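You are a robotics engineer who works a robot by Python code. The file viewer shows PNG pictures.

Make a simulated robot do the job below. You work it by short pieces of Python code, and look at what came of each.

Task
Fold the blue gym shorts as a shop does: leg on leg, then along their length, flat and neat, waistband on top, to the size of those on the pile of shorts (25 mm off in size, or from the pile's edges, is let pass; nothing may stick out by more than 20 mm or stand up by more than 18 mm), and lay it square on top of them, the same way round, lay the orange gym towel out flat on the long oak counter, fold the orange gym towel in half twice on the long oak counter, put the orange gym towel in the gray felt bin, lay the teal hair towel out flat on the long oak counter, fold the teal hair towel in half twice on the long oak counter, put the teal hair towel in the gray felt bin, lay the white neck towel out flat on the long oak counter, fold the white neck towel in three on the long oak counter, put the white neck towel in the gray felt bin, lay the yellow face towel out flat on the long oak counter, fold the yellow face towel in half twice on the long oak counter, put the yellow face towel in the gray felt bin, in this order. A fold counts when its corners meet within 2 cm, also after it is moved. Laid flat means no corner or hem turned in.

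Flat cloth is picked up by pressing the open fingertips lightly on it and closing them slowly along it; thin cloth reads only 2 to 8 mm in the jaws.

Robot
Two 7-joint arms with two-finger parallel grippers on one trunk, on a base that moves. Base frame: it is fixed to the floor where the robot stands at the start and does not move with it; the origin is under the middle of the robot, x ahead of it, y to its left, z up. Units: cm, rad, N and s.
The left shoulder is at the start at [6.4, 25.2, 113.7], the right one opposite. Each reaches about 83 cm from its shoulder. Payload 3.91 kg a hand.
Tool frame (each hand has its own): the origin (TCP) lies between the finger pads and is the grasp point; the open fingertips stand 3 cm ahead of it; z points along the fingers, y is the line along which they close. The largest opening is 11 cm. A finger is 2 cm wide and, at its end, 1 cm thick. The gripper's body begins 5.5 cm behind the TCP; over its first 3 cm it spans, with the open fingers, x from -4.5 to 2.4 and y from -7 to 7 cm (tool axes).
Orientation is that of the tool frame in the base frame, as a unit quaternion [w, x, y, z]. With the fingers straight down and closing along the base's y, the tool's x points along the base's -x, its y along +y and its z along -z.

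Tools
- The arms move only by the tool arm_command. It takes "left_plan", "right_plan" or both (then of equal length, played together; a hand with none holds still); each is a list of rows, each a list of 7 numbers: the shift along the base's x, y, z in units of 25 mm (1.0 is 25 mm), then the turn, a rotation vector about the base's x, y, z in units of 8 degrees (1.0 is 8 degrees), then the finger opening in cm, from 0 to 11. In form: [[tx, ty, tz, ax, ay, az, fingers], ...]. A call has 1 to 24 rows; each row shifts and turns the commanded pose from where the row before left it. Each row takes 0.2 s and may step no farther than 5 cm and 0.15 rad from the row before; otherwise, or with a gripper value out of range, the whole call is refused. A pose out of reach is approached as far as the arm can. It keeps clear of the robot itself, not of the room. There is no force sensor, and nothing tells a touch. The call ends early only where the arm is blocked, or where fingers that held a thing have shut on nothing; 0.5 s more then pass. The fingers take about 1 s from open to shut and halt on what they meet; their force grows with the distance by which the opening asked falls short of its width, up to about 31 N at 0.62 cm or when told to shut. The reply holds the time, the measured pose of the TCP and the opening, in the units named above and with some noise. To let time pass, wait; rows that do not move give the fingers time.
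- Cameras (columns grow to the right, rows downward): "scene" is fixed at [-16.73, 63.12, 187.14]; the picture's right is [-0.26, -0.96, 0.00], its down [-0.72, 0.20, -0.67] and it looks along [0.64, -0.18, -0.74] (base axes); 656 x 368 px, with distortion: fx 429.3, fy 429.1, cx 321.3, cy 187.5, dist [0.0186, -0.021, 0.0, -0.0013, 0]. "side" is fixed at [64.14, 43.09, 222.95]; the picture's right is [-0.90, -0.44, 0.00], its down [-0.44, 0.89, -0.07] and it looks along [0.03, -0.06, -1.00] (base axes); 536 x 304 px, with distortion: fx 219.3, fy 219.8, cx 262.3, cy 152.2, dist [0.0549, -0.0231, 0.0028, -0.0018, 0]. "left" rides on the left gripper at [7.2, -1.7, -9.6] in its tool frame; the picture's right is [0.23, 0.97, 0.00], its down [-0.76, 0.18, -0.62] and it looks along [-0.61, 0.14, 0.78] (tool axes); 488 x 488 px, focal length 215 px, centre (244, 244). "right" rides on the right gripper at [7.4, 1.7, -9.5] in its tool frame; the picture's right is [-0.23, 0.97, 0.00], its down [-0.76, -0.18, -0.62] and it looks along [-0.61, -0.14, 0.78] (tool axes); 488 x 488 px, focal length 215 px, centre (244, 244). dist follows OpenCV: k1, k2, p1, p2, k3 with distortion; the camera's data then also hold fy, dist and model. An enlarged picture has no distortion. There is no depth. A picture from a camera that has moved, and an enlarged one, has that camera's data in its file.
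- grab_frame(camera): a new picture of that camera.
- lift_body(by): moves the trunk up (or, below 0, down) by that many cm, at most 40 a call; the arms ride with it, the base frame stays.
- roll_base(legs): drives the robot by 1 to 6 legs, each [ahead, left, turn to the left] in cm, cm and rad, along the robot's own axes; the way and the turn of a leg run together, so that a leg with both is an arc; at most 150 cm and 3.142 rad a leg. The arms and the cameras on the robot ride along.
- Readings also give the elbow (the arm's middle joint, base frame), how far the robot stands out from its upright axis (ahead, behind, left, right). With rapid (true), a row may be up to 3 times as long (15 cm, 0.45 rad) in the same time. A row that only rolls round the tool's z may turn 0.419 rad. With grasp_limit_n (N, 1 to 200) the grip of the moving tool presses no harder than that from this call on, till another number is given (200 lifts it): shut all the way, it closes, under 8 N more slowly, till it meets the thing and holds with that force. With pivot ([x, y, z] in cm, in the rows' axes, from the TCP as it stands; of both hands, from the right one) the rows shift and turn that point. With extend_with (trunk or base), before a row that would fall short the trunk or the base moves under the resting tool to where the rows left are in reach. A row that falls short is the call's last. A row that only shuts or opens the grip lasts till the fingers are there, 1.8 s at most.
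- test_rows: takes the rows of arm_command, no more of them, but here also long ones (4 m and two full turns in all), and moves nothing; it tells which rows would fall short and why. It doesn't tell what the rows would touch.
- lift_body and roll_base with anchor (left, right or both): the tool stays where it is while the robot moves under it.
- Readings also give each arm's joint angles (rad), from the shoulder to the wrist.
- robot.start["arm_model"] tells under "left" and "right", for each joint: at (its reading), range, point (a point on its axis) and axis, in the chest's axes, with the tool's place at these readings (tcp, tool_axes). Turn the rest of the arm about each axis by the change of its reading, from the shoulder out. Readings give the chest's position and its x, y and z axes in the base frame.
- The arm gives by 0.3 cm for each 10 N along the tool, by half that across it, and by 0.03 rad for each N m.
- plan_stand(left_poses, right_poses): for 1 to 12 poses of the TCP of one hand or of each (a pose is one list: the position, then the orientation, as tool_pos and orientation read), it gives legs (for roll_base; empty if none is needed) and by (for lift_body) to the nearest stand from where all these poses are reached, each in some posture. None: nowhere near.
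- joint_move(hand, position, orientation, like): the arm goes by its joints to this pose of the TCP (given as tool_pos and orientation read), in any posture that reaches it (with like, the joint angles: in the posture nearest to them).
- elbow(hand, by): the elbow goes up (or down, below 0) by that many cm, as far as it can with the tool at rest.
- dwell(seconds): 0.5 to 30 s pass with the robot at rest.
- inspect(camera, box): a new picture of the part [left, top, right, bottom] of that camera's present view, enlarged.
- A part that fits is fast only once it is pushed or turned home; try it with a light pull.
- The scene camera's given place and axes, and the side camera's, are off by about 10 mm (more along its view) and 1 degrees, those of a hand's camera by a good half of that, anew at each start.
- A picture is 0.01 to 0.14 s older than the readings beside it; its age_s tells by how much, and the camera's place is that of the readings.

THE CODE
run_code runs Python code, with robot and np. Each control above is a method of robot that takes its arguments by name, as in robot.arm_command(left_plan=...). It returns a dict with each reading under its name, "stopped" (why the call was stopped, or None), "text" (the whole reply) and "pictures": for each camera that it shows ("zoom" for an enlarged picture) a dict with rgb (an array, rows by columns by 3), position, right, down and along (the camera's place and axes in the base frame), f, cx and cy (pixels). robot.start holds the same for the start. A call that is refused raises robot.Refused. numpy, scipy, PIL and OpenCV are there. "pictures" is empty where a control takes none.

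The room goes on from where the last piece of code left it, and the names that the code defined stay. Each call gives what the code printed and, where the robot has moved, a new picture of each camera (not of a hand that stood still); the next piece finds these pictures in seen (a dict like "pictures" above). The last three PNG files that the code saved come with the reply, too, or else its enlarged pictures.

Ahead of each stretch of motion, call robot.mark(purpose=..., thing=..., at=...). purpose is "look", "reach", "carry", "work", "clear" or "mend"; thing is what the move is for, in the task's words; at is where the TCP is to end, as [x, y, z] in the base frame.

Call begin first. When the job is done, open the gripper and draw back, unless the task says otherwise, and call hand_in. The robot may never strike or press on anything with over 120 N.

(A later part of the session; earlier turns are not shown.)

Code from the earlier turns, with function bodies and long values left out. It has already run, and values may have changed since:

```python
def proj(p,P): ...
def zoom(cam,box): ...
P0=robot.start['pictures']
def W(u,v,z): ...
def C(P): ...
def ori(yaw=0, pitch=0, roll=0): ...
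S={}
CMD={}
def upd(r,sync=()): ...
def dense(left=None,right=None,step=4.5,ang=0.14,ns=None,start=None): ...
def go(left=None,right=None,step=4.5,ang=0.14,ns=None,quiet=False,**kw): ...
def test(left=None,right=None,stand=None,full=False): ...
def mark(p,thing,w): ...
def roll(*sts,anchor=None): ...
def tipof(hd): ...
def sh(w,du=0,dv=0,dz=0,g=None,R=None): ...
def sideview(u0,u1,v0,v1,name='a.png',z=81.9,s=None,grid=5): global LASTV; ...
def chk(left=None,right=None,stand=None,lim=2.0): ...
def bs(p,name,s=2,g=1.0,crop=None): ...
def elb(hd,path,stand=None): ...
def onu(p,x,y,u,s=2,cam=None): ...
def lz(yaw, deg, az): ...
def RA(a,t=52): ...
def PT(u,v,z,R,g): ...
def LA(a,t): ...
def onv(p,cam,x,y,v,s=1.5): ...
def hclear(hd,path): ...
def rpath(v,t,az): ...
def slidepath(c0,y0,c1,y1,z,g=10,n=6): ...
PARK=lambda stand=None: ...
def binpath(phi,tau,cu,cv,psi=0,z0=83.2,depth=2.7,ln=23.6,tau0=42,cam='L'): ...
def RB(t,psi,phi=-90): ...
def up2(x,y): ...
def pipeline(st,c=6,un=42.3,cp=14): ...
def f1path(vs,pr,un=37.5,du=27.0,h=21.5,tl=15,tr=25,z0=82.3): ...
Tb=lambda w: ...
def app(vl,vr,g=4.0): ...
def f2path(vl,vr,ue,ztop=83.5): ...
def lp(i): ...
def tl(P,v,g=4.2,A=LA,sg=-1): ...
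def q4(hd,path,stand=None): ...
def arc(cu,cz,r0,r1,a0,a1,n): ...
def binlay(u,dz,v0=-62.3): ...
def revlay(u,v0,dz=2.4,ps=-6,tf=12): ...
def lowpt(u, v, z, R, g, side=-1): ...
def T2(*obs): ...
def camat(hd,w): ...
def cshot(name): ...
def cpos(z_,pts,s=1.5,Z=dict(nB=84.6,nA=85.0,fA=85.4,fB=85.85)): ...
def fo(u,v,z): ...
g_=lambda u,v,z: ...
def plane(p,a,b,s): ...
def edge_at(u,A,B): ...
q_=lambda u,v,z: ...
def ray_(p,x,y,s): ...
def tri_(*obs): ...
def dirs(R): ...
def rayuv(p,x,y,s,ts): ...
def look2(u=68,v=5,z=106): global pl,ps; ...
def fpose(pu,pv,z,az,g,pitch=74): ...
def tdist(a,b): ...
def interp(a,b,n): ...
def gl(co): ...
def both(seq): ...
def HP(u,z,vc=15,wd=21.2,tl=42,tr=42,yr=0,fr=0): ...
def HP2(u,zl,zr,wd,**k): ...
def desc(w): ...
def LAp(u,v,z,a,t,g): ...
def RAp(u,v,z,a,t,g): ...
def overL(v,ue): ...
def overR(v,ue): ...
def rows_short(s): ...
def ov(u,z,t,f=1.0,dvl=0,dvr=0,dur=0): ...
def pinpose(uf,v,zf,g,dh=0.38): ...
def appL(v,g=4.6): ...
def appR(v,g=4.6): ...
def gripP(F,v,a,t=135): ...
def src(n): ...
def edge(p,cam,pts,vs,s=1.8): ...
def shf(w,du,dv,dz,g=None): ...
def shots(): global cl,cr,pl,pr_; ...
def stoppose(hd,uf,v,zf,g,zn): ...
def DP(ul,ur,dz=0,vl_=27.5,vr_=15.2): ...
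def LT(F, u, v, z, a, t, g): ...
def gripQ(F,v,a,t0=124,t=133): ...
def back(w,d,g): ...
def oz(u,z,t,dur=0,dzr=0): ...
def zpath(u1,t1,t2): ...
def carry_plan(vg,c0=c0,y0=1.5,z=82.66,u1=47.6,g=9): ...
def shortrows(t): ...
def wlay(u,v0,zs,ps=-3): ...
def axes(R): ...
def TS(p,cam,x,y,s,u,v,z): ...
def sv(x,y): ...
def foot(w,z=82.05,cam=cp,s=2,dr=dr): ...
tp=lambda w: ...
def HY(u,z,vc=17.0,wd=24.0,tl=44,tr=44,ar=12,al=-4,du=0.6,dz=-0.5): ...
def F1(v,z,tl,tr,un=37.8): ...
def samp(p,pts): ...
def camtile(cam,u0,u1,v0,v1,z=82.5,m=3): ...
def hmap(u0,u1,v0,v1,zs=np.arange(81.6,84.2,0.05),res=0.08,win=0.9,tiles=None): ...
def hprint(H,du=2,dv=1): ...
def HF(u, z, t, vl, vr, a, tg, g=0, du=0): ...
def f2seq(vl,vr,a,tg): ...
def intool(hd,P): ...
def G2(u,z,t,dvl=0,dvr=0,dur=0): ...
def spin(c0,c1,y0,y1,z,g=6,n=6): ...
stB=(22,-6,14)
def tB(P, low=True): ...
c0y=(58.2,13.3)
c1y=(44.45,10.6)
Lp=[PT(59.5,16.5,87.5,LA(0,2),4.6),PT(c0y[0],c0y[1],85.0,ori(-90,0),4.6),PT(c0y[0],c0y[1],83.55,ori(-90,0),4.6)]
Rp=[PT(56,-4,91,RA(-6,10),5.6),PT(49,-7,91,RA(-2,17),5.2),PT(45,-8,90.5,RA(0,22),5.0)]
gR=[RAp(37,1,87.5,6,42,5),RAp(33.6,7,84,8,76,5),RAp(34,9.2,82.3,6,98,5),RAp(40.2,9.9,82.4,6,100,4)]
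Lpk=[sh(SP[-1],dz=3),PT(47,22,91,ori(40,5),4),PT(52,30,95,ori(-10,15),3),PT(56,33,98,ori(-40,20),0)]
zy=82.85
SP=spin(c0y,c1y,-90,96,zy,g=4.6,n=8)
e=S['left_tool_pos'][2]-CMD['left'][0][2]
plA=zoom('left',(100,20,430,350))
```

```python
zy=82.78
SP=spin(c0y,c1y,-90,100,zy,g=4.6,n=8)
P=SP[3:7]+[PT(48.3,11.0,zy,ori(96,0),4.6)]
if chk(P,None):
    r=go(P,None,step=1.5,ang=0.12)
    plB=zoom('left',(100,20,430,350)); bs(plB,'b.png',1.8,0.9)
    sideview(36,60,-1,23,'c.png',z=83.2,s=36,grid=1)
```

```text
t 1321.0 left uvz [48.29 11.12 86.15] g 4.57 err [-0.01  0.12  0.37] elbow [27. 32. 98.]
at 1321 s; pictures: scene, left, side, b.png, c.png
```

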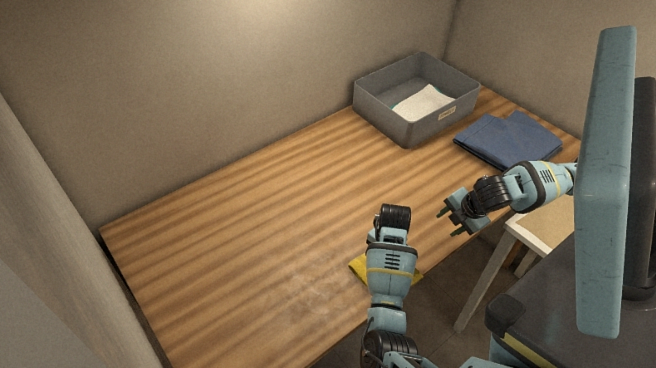

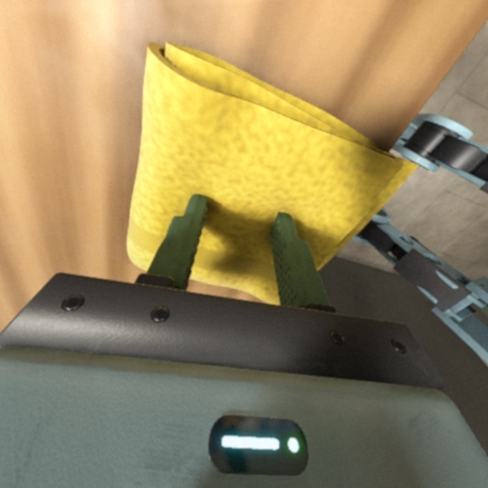

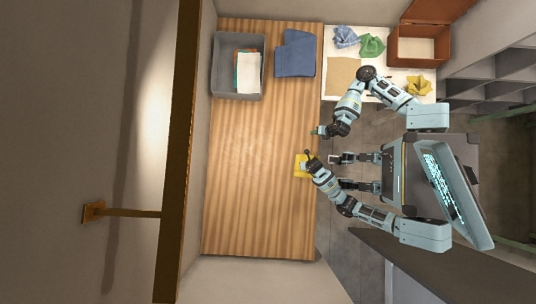

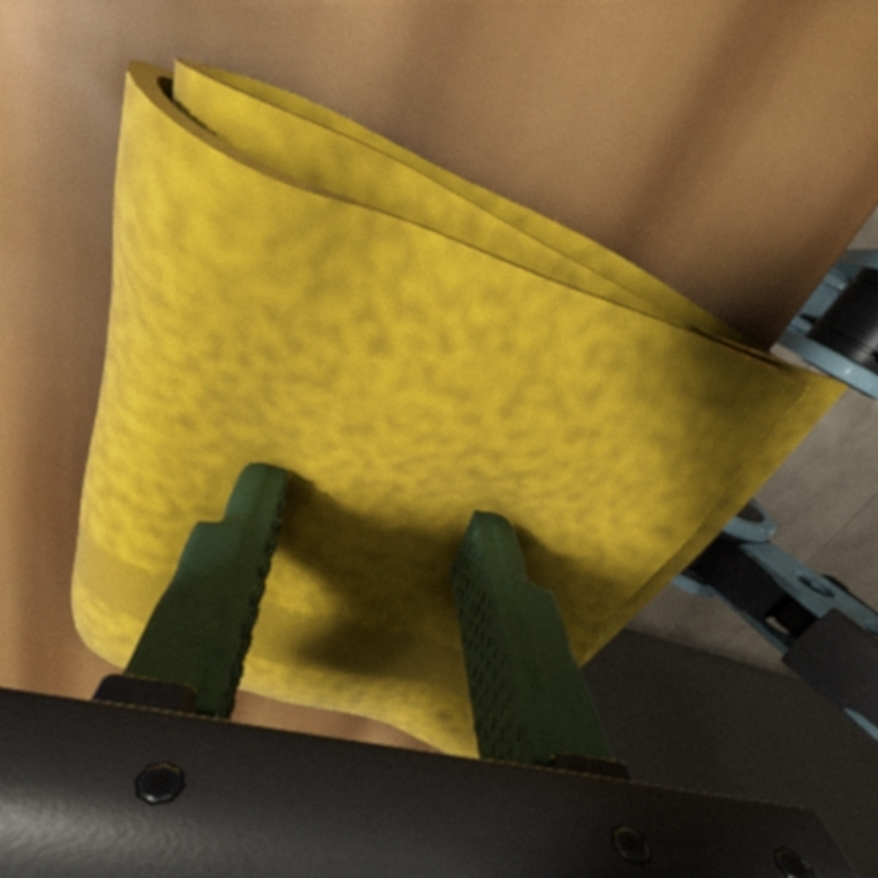

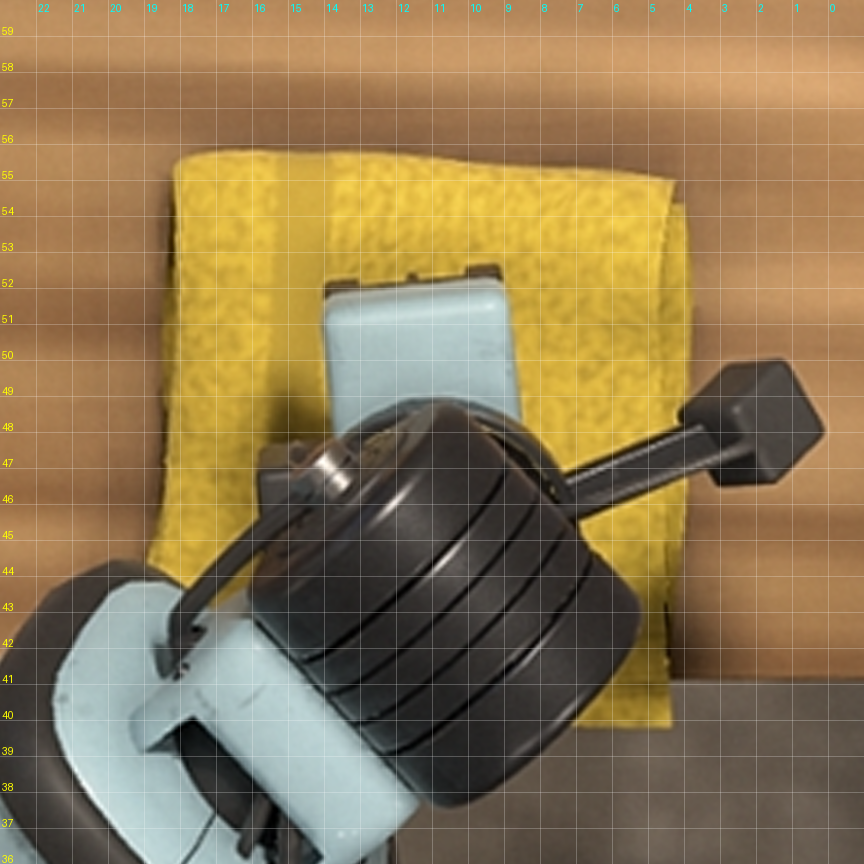

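```python
P=[PT(46.8,11.1,zy,ori(102,0),4.6),PT(44.9,11.2,zy,ori(104,0),4.6)]
Lpk=[sh(P[-1],dz=2.5),PT(47,21,90,ori(45,5),4),PT(53,29,95,ori(-5,15),2.5),PT(58,31,99,ori(-35,20),0)]
gR=[CMD['right'],PT(39,-1,88.5,RA(5,36),5),RAp(33.8,6,84.5,8,72,5),RAp(33.2,8.8,82.4,6,98,5)]
if chk(P+Lpk,[CMD['right']]*2+gR):
    r=go(P,None,step=1.3,ang=0.1)
    mark('reach','yellow face towel',RAp(40,9.8,82.4,6,100,4))
    r=go(Lpk,gR,step=[1.5,4,4,4])
    pr=zoom('right',(90,40,380,330)); bs(pr,'b.png',1.8,0.8)
    sideview(30,56,-1,23,'c.png',z=83.2,s=36,grid=1)
    c=proj(P0['scene'],W(43,11,83))
    ps=zoom('scene',(int(c[0]-50),int(c[1]-38),int(c[0]+50),int(c[1]+38))); bs(ps,'a.png',1.6,0.9)
```

```text
t 1322.3 left uvz [44.93 11.26 86.16] g 4.57 err [0.03 0.06 0.38] elbow [25. 33. 96.]
t 1327.1 left uvz [ 57.09  31.81 101.97] g 0.00 err [-0.07  0.22  0.15] elbow [ 31.  58. 115.]
t 1327.1 right uvz [30.19  8.45 82.22] g 5.12 err [-0.05 -0.04  0.24] elbow [ 16. -21.  92.]
at 1327 s; pictures: scene, right, left, side, b.png, c.png, a.png
```

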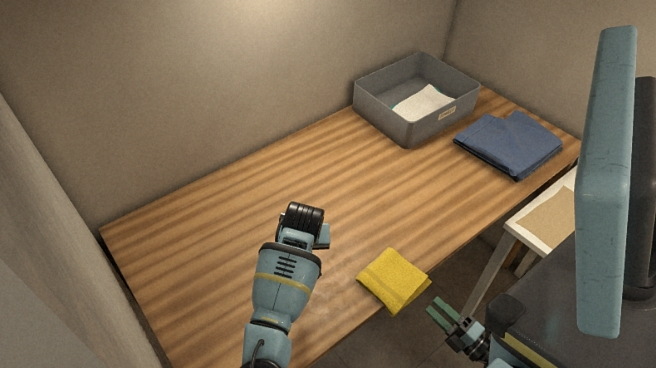

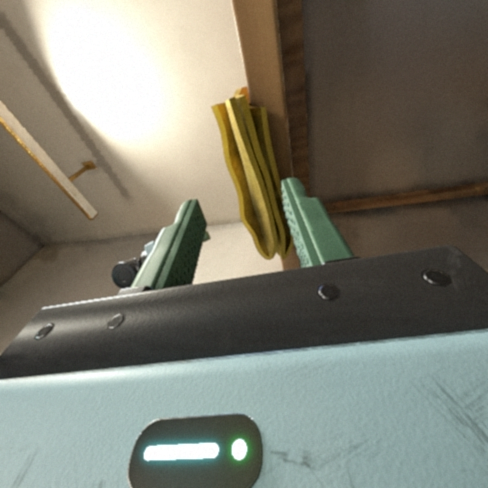

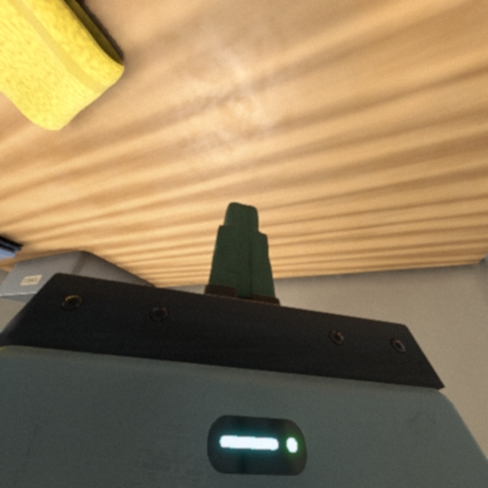

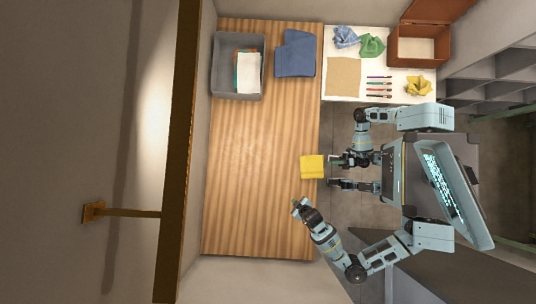

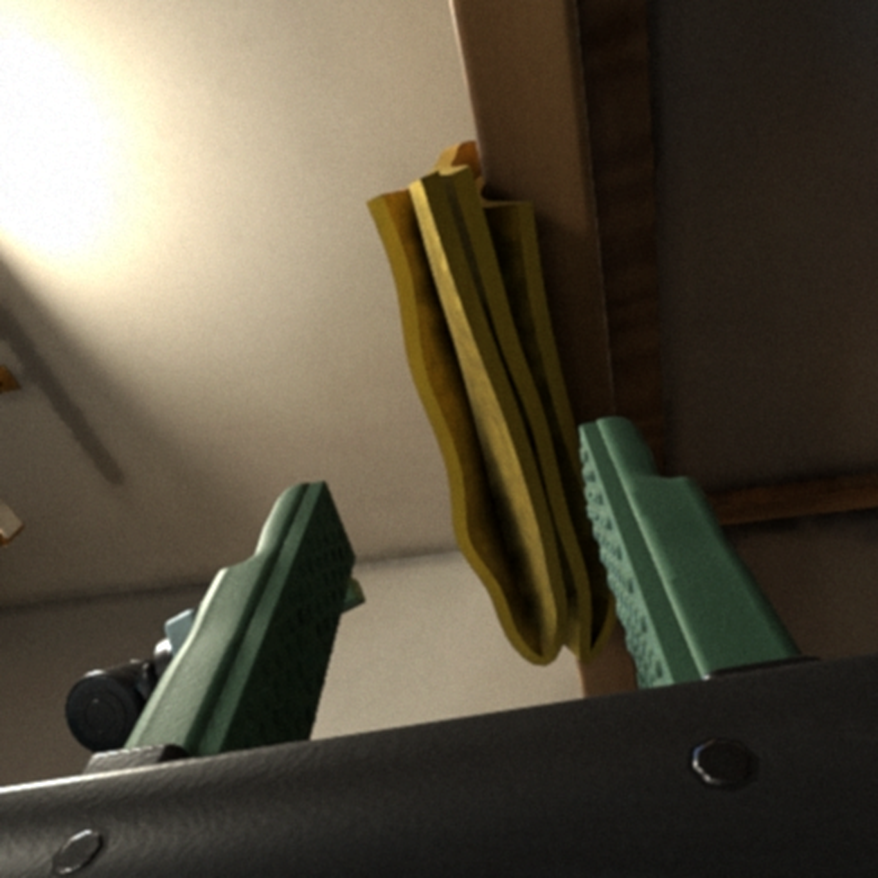

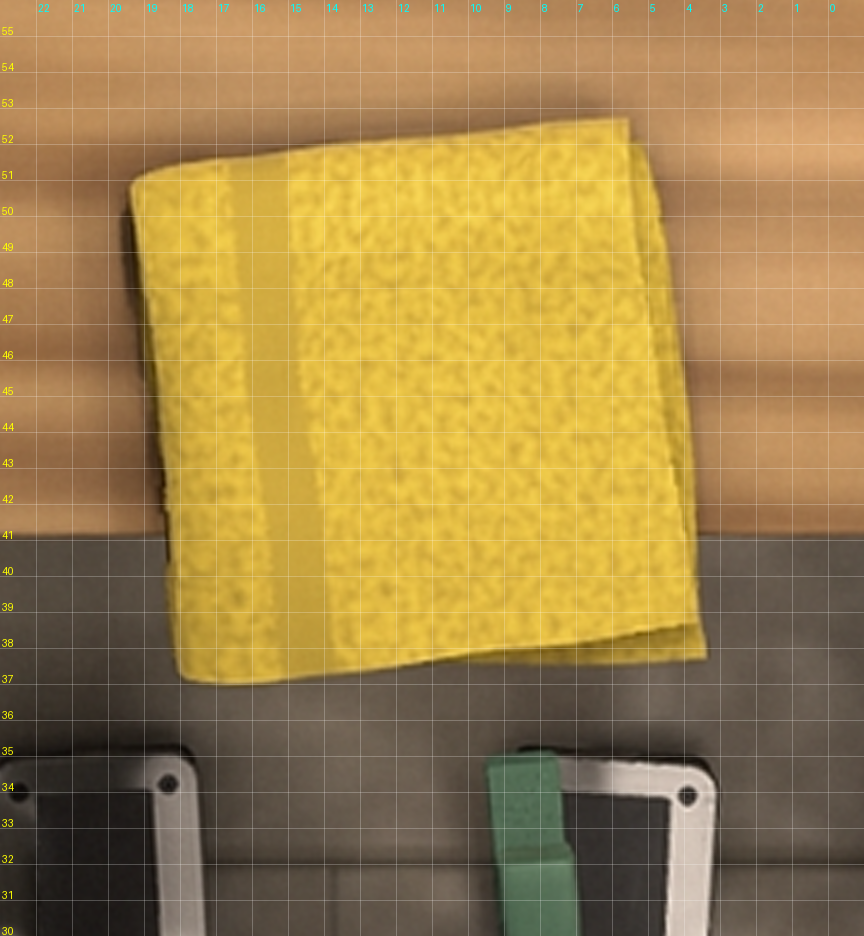

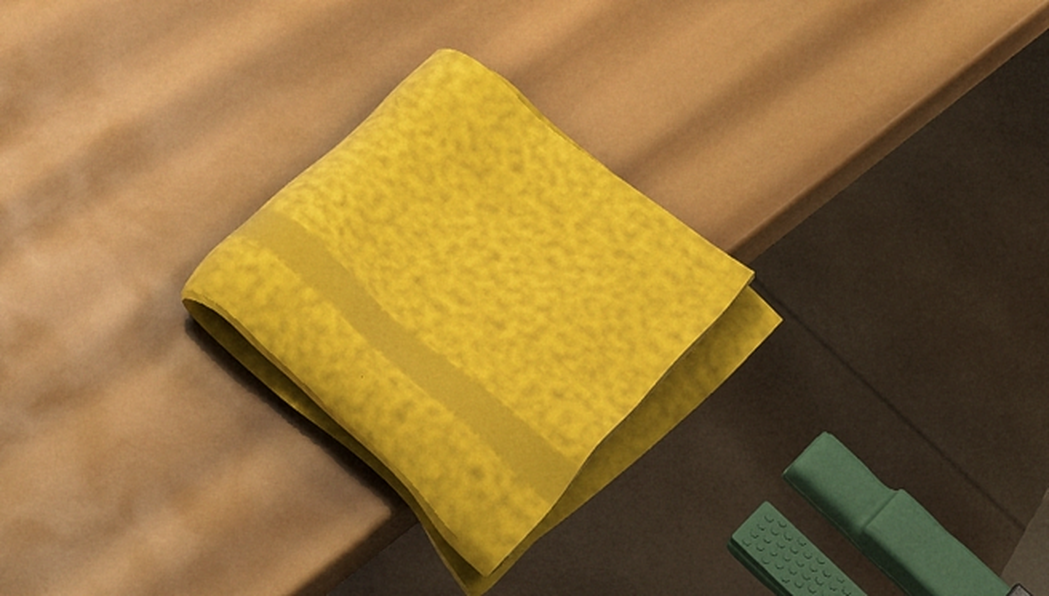

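```python
print('c4',TS(pr,'right',372,203,1.8,*sv(697,622)),'c3',TS(pr,'right',412,183,1.8,*sv(707,658)))
for n,x,y,vs in [('c2',455,172,(3.3,3.6)),('c1',527,205,(3.9,4.3))]:
    print(n,[onv(pr,'right',x,y,v,1.8).tolist() for v in vs])
for n,pts in [('4',[(405,350),(440,460),(460,540)]),('3',[(465,320),(510,430),(530,490)]),('1',[(545,320),(565,410),(578,470)])]:
    for x,y in pts:
        print(n,(x,y),[onu(pr,x,y,u,1.8,'right').tolist() for u in ((37.9,) if n=='4' else (37.3,37.8))])
```

```text
c4 (array([38.96,  3.84, 84.18]), 0.12) c3 (array([37.61,  3.45, 82.85]), 0.12)
c2 [[35.9, 3.3, 81.6], [37.7, 3.6, 81.9]]
c1 [[35.0, 3.9, 80.4], [36.8, 4.3, 80.5]]
4 (405, 350) [[37.9, 7.0, 84.2]]
4 (440, 460) [[37.9, 10.2, 84.2]]
4 (460, 540) [[37.9, 13.0, 84.3]]
3 (465, 320) [[37.3, 6.4, 82.4], [37.8, 6.5, 82.5]]
3 (510, 430) [[37.3, 9.3, 81.9], [37.8, 9.6, 82.0]]
3 (530, 490) [[37.3, 11.2, 81.8], [37.8, 11.5, 81.8]]
1 (545, 320) [[37.3, 6.7, 80.6], [37.8, 6.9, 80.6]]
1 (565, 410) [[37.3, 9.0, 80.5], [37.8, 9.3, 80.5]]
1 (578, 470) [[37.3, 10.8, 80.4], [37.8, 11.1, 80.4]]
at 1327 s; pictures: none, as the robot has not moved
```

```python
vg=10.8
Rp=[RAp(36,vg-0.5,82.1,6,100,5.9),RAp(39.6,vg,82.1,6,101,5.8),RAp(39.85,vg,82.15,6,102,4.2),RAp(40.0,vg,82.2,6,103,2.9)]
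if chk(None,Rp):
    r=go(None,Rp,step=1.6)
    pr=zoom('right',(130,50,370,290)); bs(pr,'b.png',1.8,0.75)
    sideview(30,56,-1,23,'c.png',z=83.2,s=36,grid=1); print(tipof('right'))
```

```text
t 1329.0 right uvz [36.87 10.45 81.74] g 2.86 err [-0.22 -0.05  0.21] elbow [ 19. -19.  92.]
[39.78 10.75 82.4 ]
at 1329 s; pictures: scene, right, side, b.png, c.png
```

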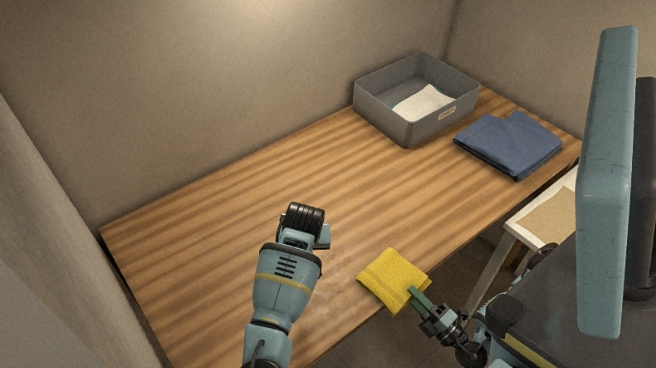

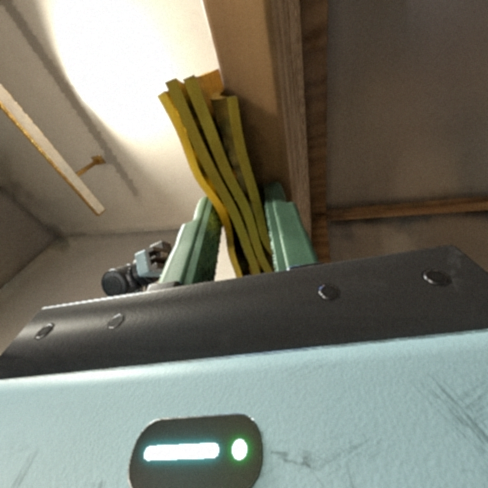

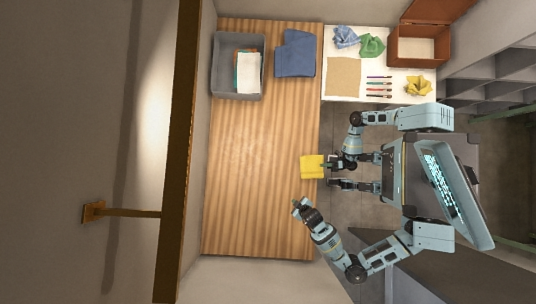

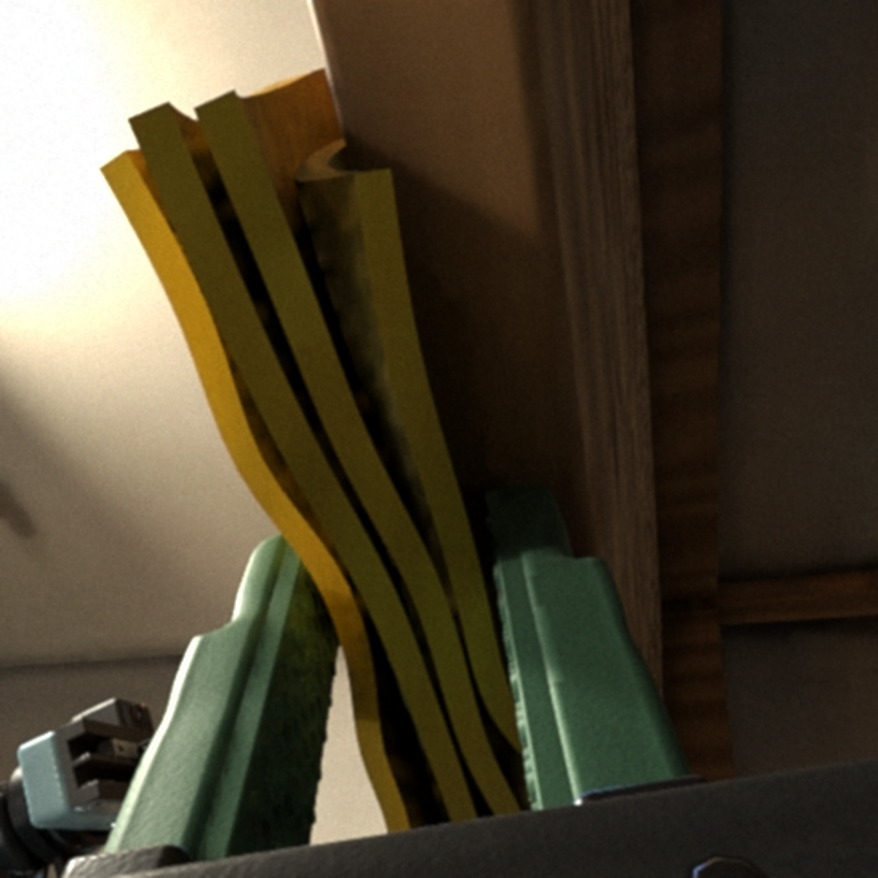

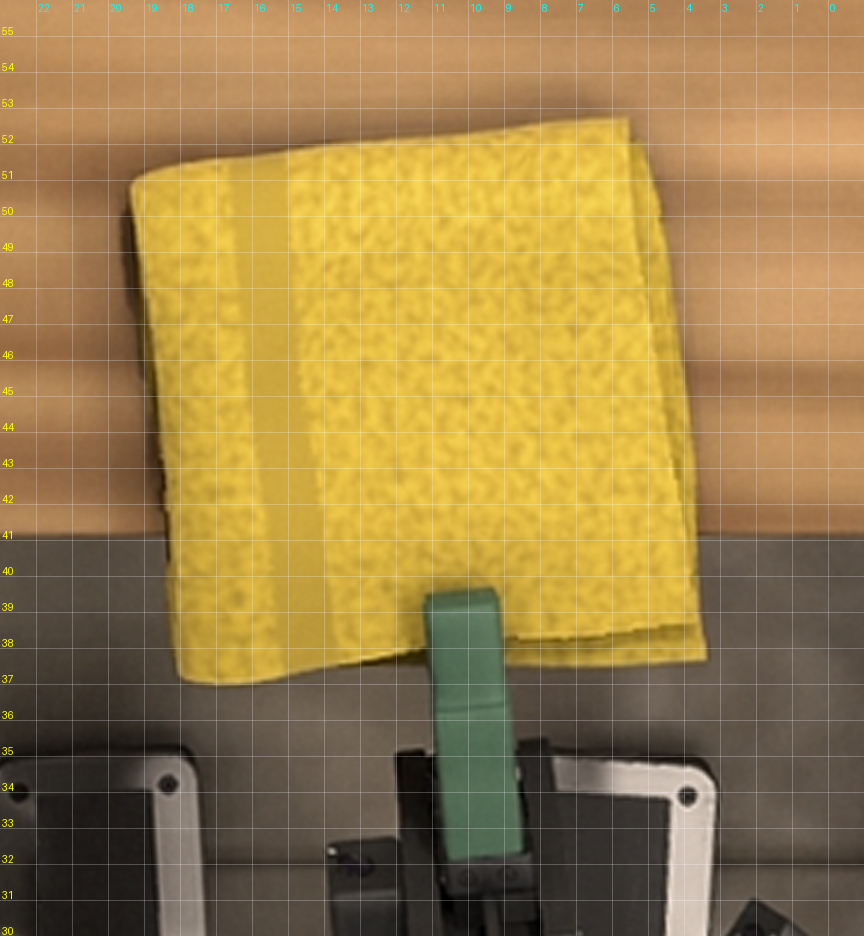

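```python
Rp=[RAp(39.85,vg,82.25,6,102,2.1),RAp(39.85,vg,82.3,6,102,1.5),RAp(39.85,vg,82.3,6,102,0)]
r=go(None,Rp,ns=[1,1,1])
pr=zoom('right',(130,50,370,290)); bs(pr,'b.png',1.8,0.75)
sideview(30,56,-1,23,'c.png',z=83.2,s=36,grid=1); print(tipof('right'))
```

```text
t 1330.7 right uvz [36.91 10.45 81.93] g 0.98 err [-0.02 -0.04  0.25] elbow [ 19. -19.  92.]
[39.84 10.76 82.53]
at 1331 s; pictures: scene, right, side, b.png, c.png
```

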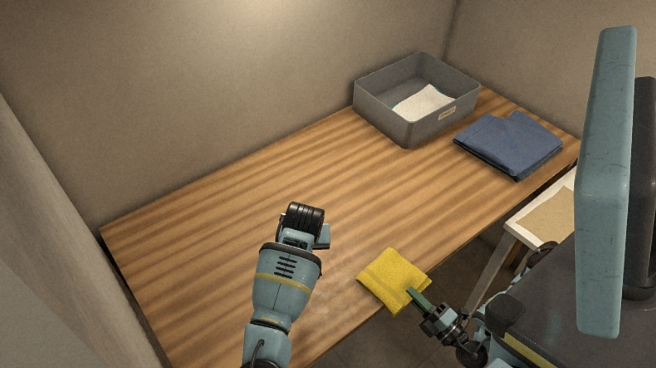

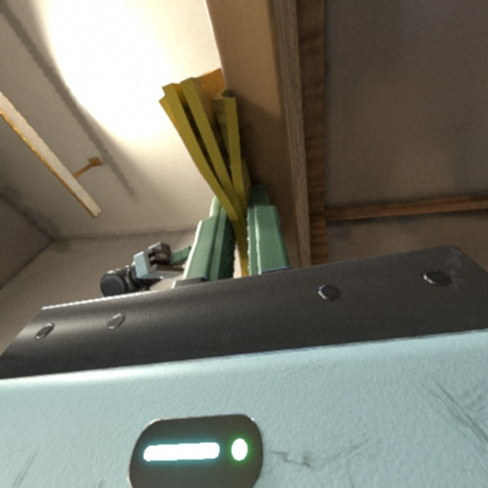

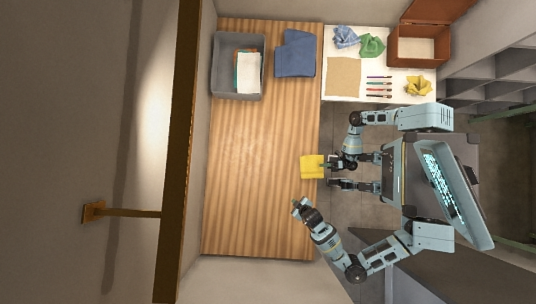

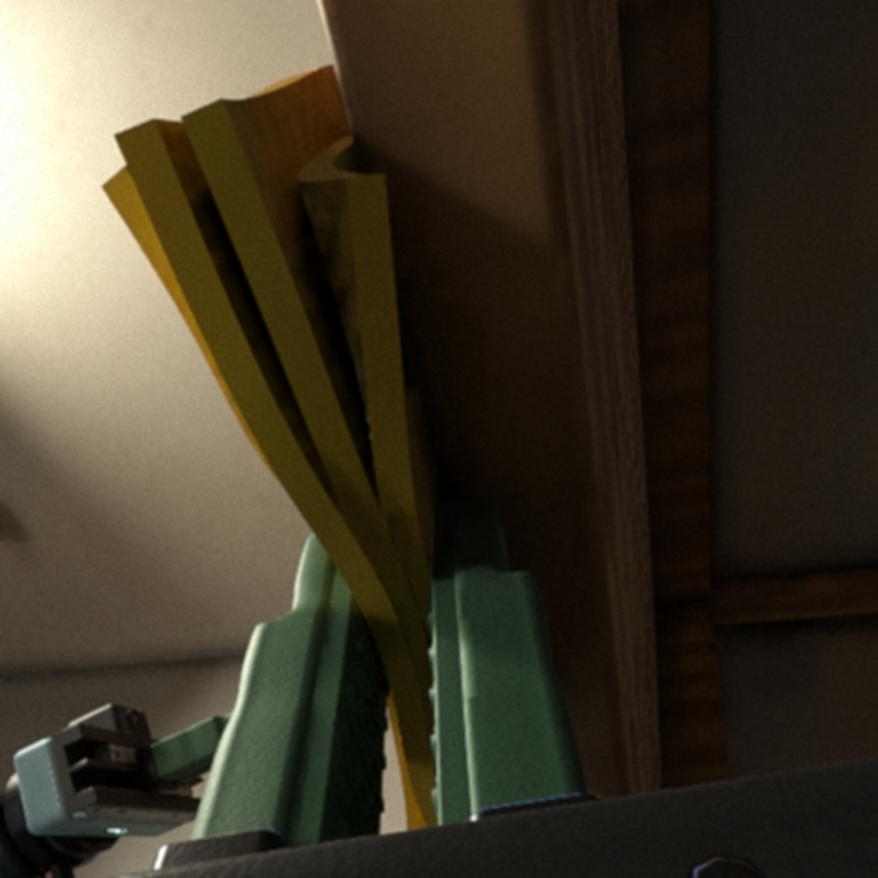

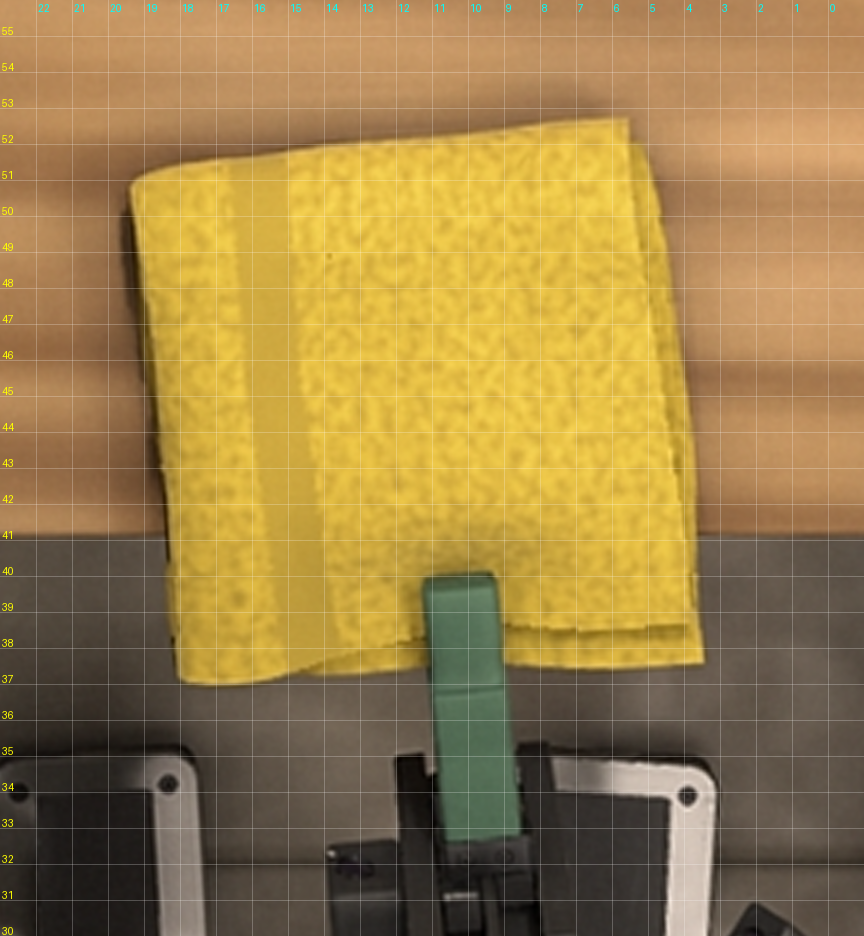

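```python
up=[RAp(39.6,vg,83.8,6,88,0),RAp(40.3,vg,87,6,62,0),RAp(43,vg,93,6,32,0),RAp(48,vg-1,100,4,12,0),RAp(55,vg-6,108,0,6,0)]
if chk(None,up):
    mark('carry','yellow face towel',PT(89,-48.5,89.3,RB(34,-3,90),0))
    r=go(None,up,step=[1.2,1.8,2.4,2.8,2.8],ang=0.13)
    r=robot.dwell(seconds=0.6); upd(r)
    pr=zoom('right',(100,0,400,300)); bs(pr,'b.png',1.8,0.85)
    c=proj(P0['scene'],W(55,5,102))
    ps=zoom('scene',(int(c[0]-50),int(c[1]-45),int(c[0]+50),int(c[1]+45))); bs(ps,'a.png',1.6,0.9)
```

```text
t 1335.3 right uvz [ 54.68   4.75 111.24] g 0.96 err [-0.   -0.05  0.26] elbow [ 37. -20. 120.]
at 1336 s; pictures: scene, right, side, b.png, a.png
```

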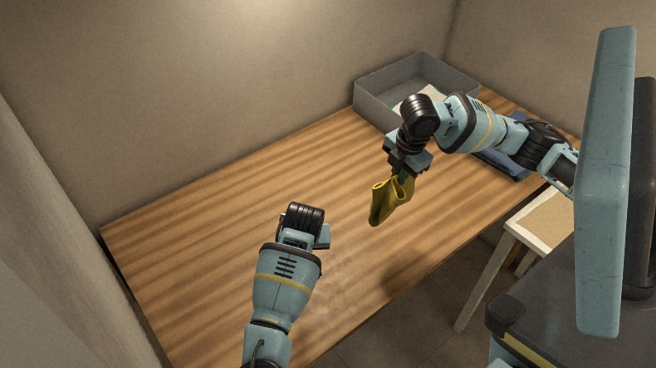

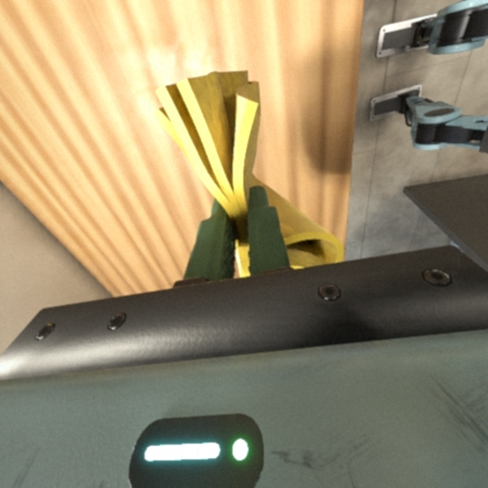

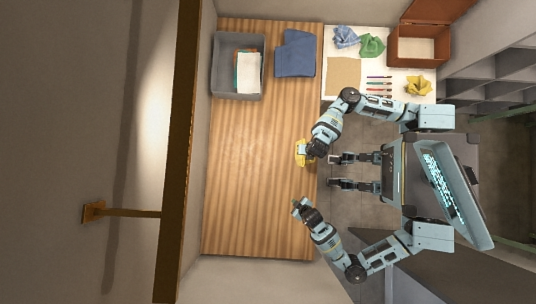

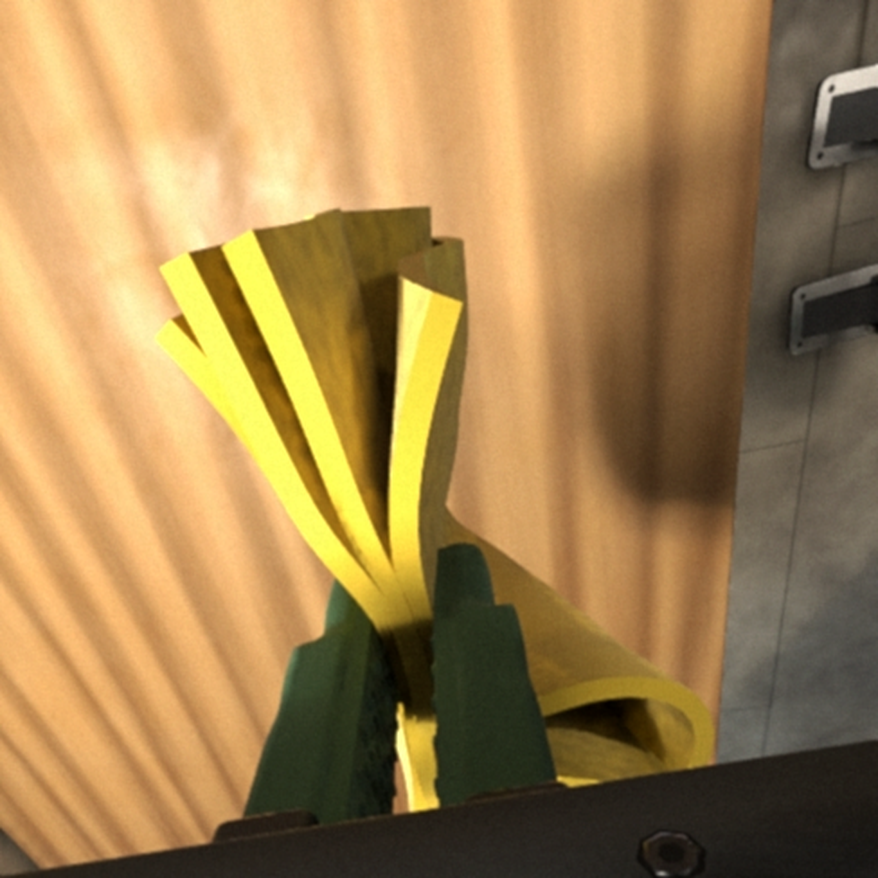

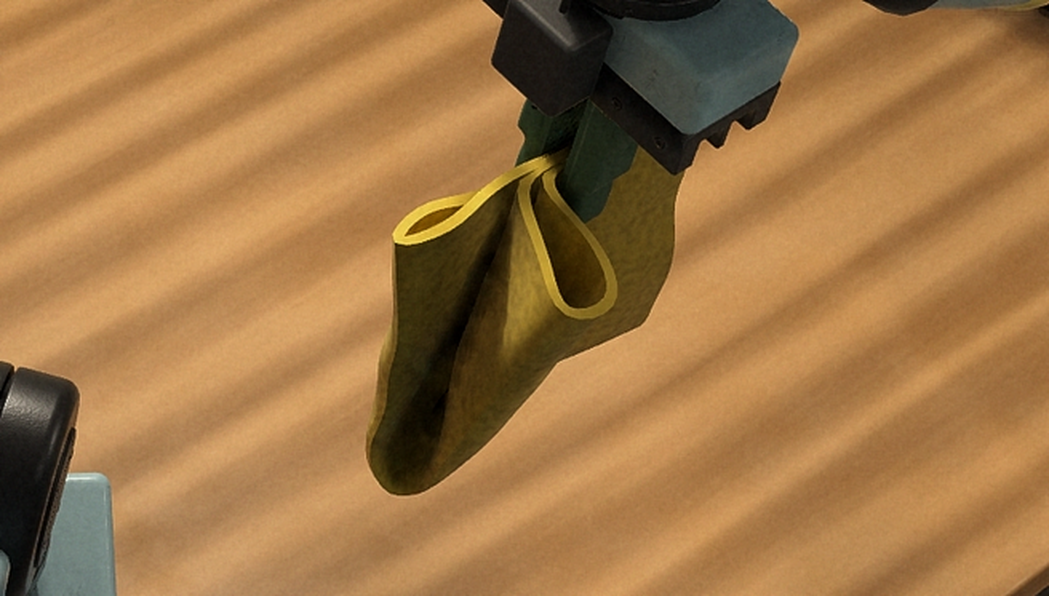

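```python
roll(stB); CMD['left'][2]=0; CMD['right'][2]=0
over=[PT(80,-9,110,lz(75,8,-10),0),PT(86,-22,111.5,lz(38,8,0),0),PT(88.6,-33,111.5,lz(8,6,40),0),PT(89,-37,111,RB(12,-3,90),0)]
d=dense(None,over,step=2); print(hclear('right',d['right']),chk(None,over))
```

```text
t 1339.3 None stand (np.float64(22.58), np.float64(-5.63), np.float64(14.38)) chest [ 23.5  -5.5 122.5]
left uvz [ 71.07  26.24 101.94] g 0.00 err [0. 0. 0.] elbow [ 39.  45. 115.]
right uvz [ 75.43  -0.49 111.27] g 0.96 err [0. 0. 0.] elbow [ 65. -29. 120.]
(17.1, 'finger', 16) True
at 1339 s; pictures: scene, right, left, side
```

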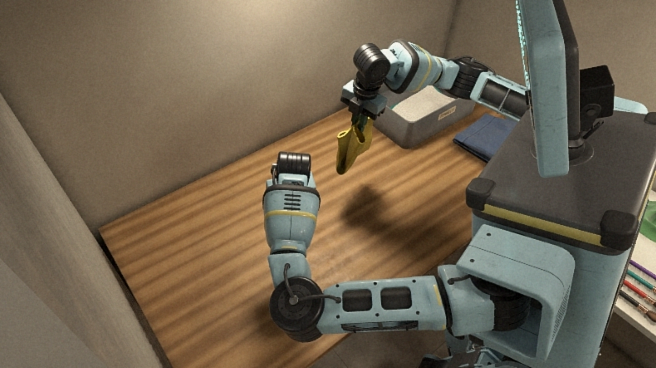

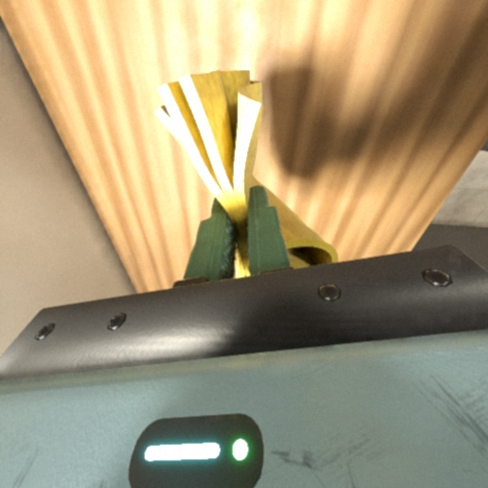

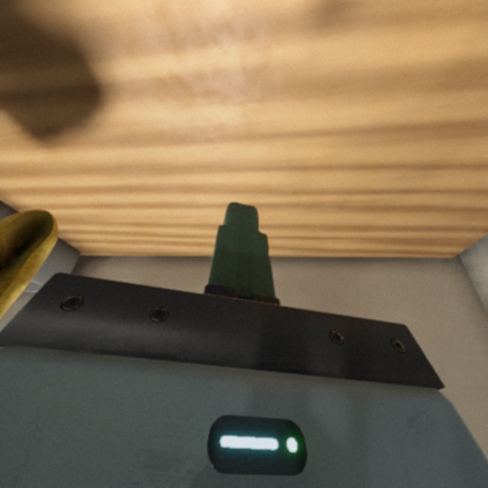

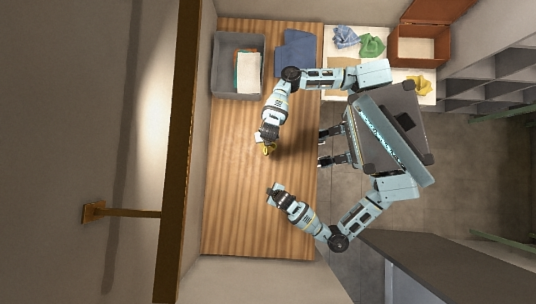

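```python
over[-1]=PT(88.8,-39.5,111,RB(20,-3,90),0)
if chk(None,over):
    r=go(None,over,step=[2.6,3,2.6,1.8],ang=0.11)
    r=robot.lift_body(by=-7.5); upd(r,sync=('left','right')); CMD['left'][2]=0; CMD['right'][2]=0
    print(r['stopped'],C(S['chest position']).round(1),tipof('right'),tipof('left'),dirs(CMD['right'][1]))
    pr=zoom('right',(80,0,420,340)); bs(pr,'b.png',1.8,0.85)
    c=proj(P0['scene'],W(89,-38,96))
    ps=zoom('scene',(int(c[0]-50),int(c[1]-40),int(c[0]+50),int(c[1]+40))); bs(ps,'a.png',1.6,0.9)
    sideview(74,102,-62,-25,'c.png',z=90,s=26)
```

```text
t 1346.9 right uvz [ 88.57 -40.51 113.82] g 0.96 err [-0.07  0.02  0.  ] elbow [ 58. -49. 123.]
None [ 26.4  -4.7 114.5] [ 88.65 -39.48 103.64] [71.96 25.85 91.48] {'x': array([-1.  ,  0.02, -0.05]), 'y': array([-0.  ,  0.94,  0.34]), 'z': array([ 0.06,  0.34, -0.94])}
at 1350 s; pictures: scene, right, left, side, b.png, a.png, c.png
```

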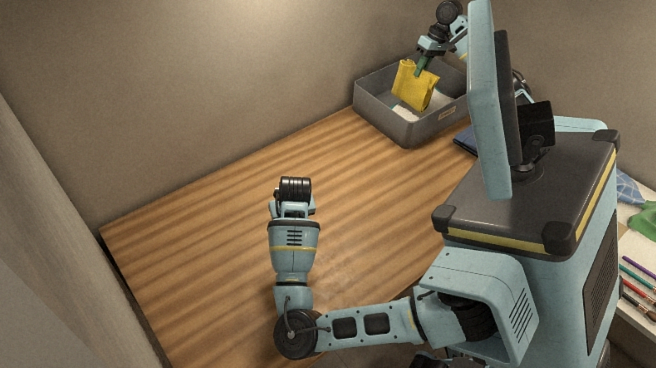

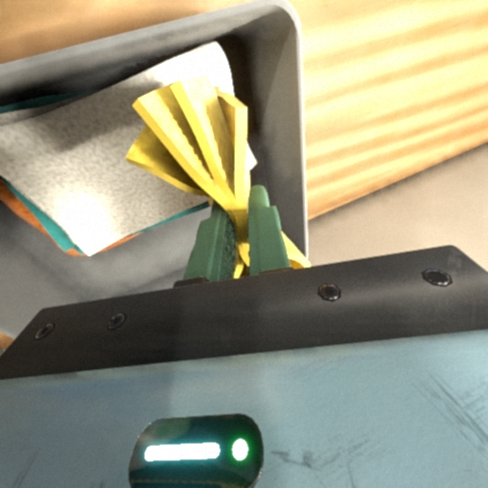

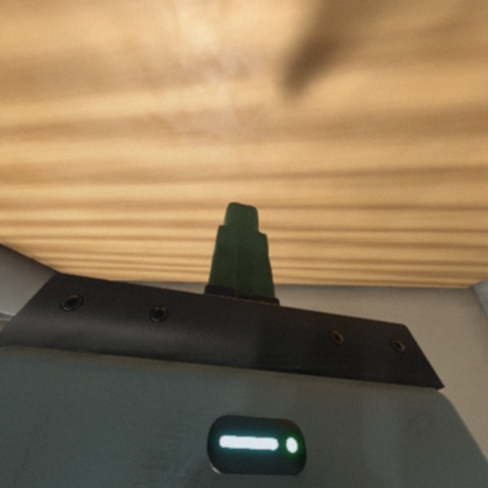

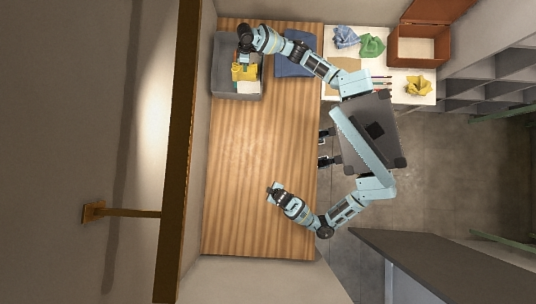

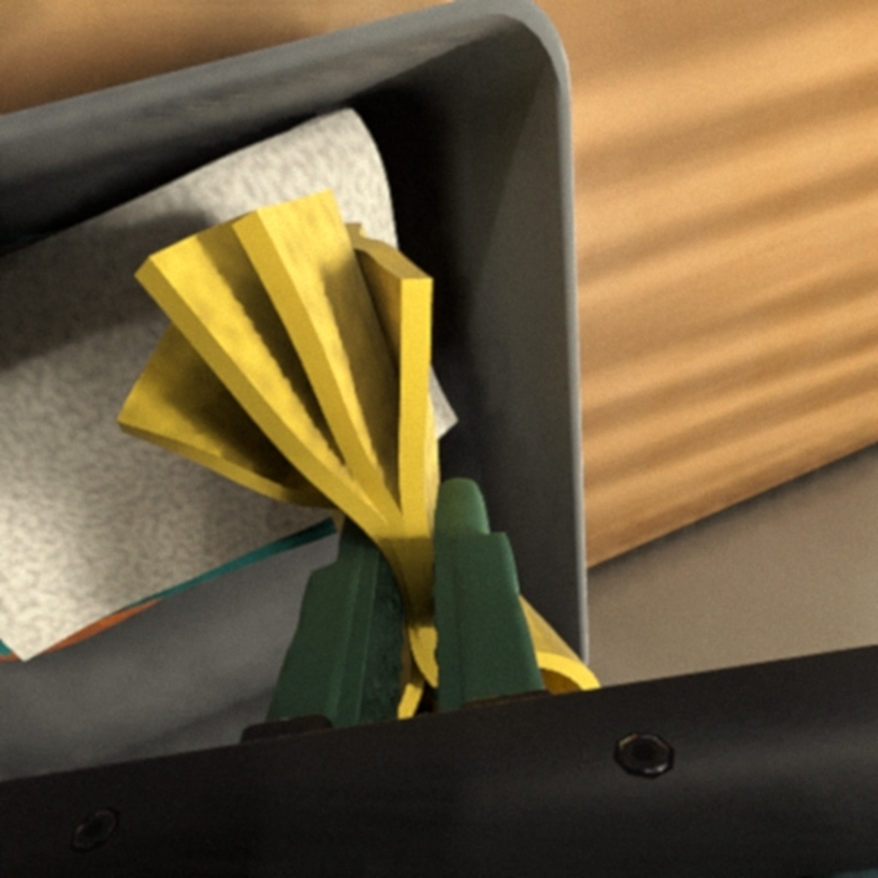

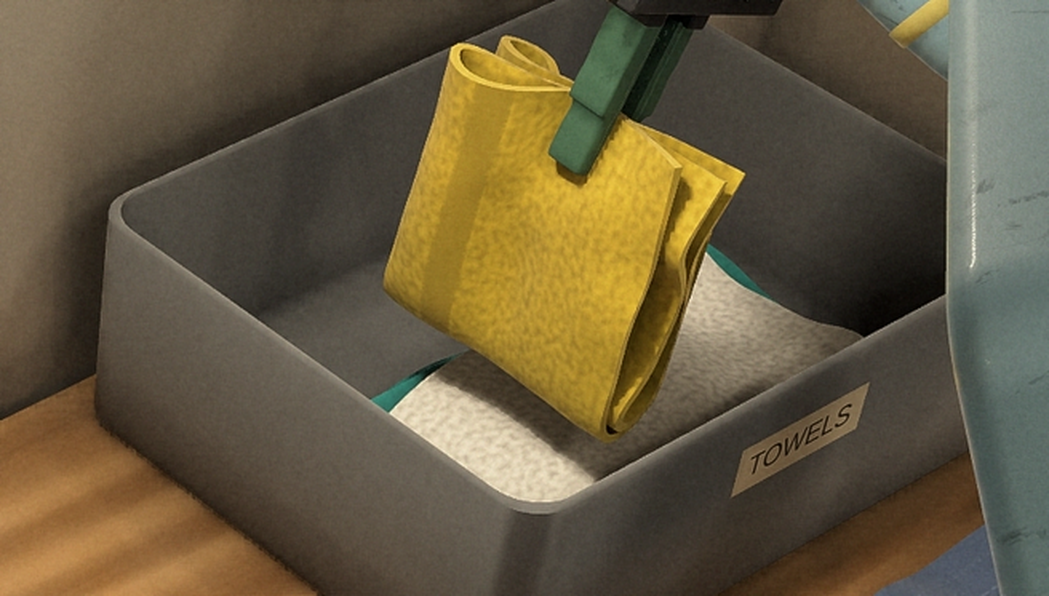

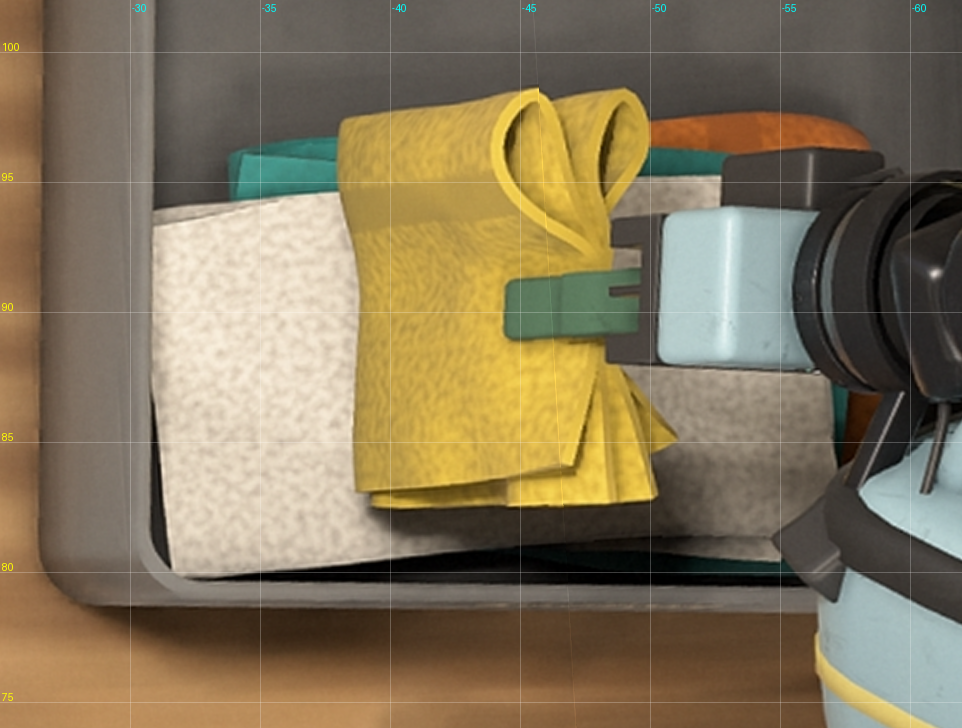

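```python
uy=87.7
P=[PT(uy,-38.6,101.3,RB(19,-2,90),0),PT(uy,-39.5,100.1,RB(19,-2,90),0),PT(uy,-42,98.4,RB(19,-2,90),0),PT(uy,-44.5,95.9,RB(20,-2,90),0)]
print(hclear('right',dense(None,P,step=1)['right']))
if chk(None,P):
    r=go(None,P,step=0.9,ang=0.1)
    pr=zoom('right',(80,0,420,340)); bs(pr,'b.png',1.8,0.85)
    c=proj(P0['scene'],W(88,-42,92))
    ps=zoom('scene',(int(c[0]-45),int(c[1]-35),int(c[0]+45),int(c[1]+35))); bs(ps,'a.png',1.6,0.9)
    sideview(74,102,-62,-25,'c.png',z=89,s=26)
```

```text
(7.6, 'finger', 12)
t 1352.7 right uvz [ 87.68 -45.6   98.55] g 0.96 err [ 0.08 -0.08 -0.17] elbow [ 57. -52. 108.]
at 1353 s; pictures: scene, right, side, b.png, a.png, c.png
```

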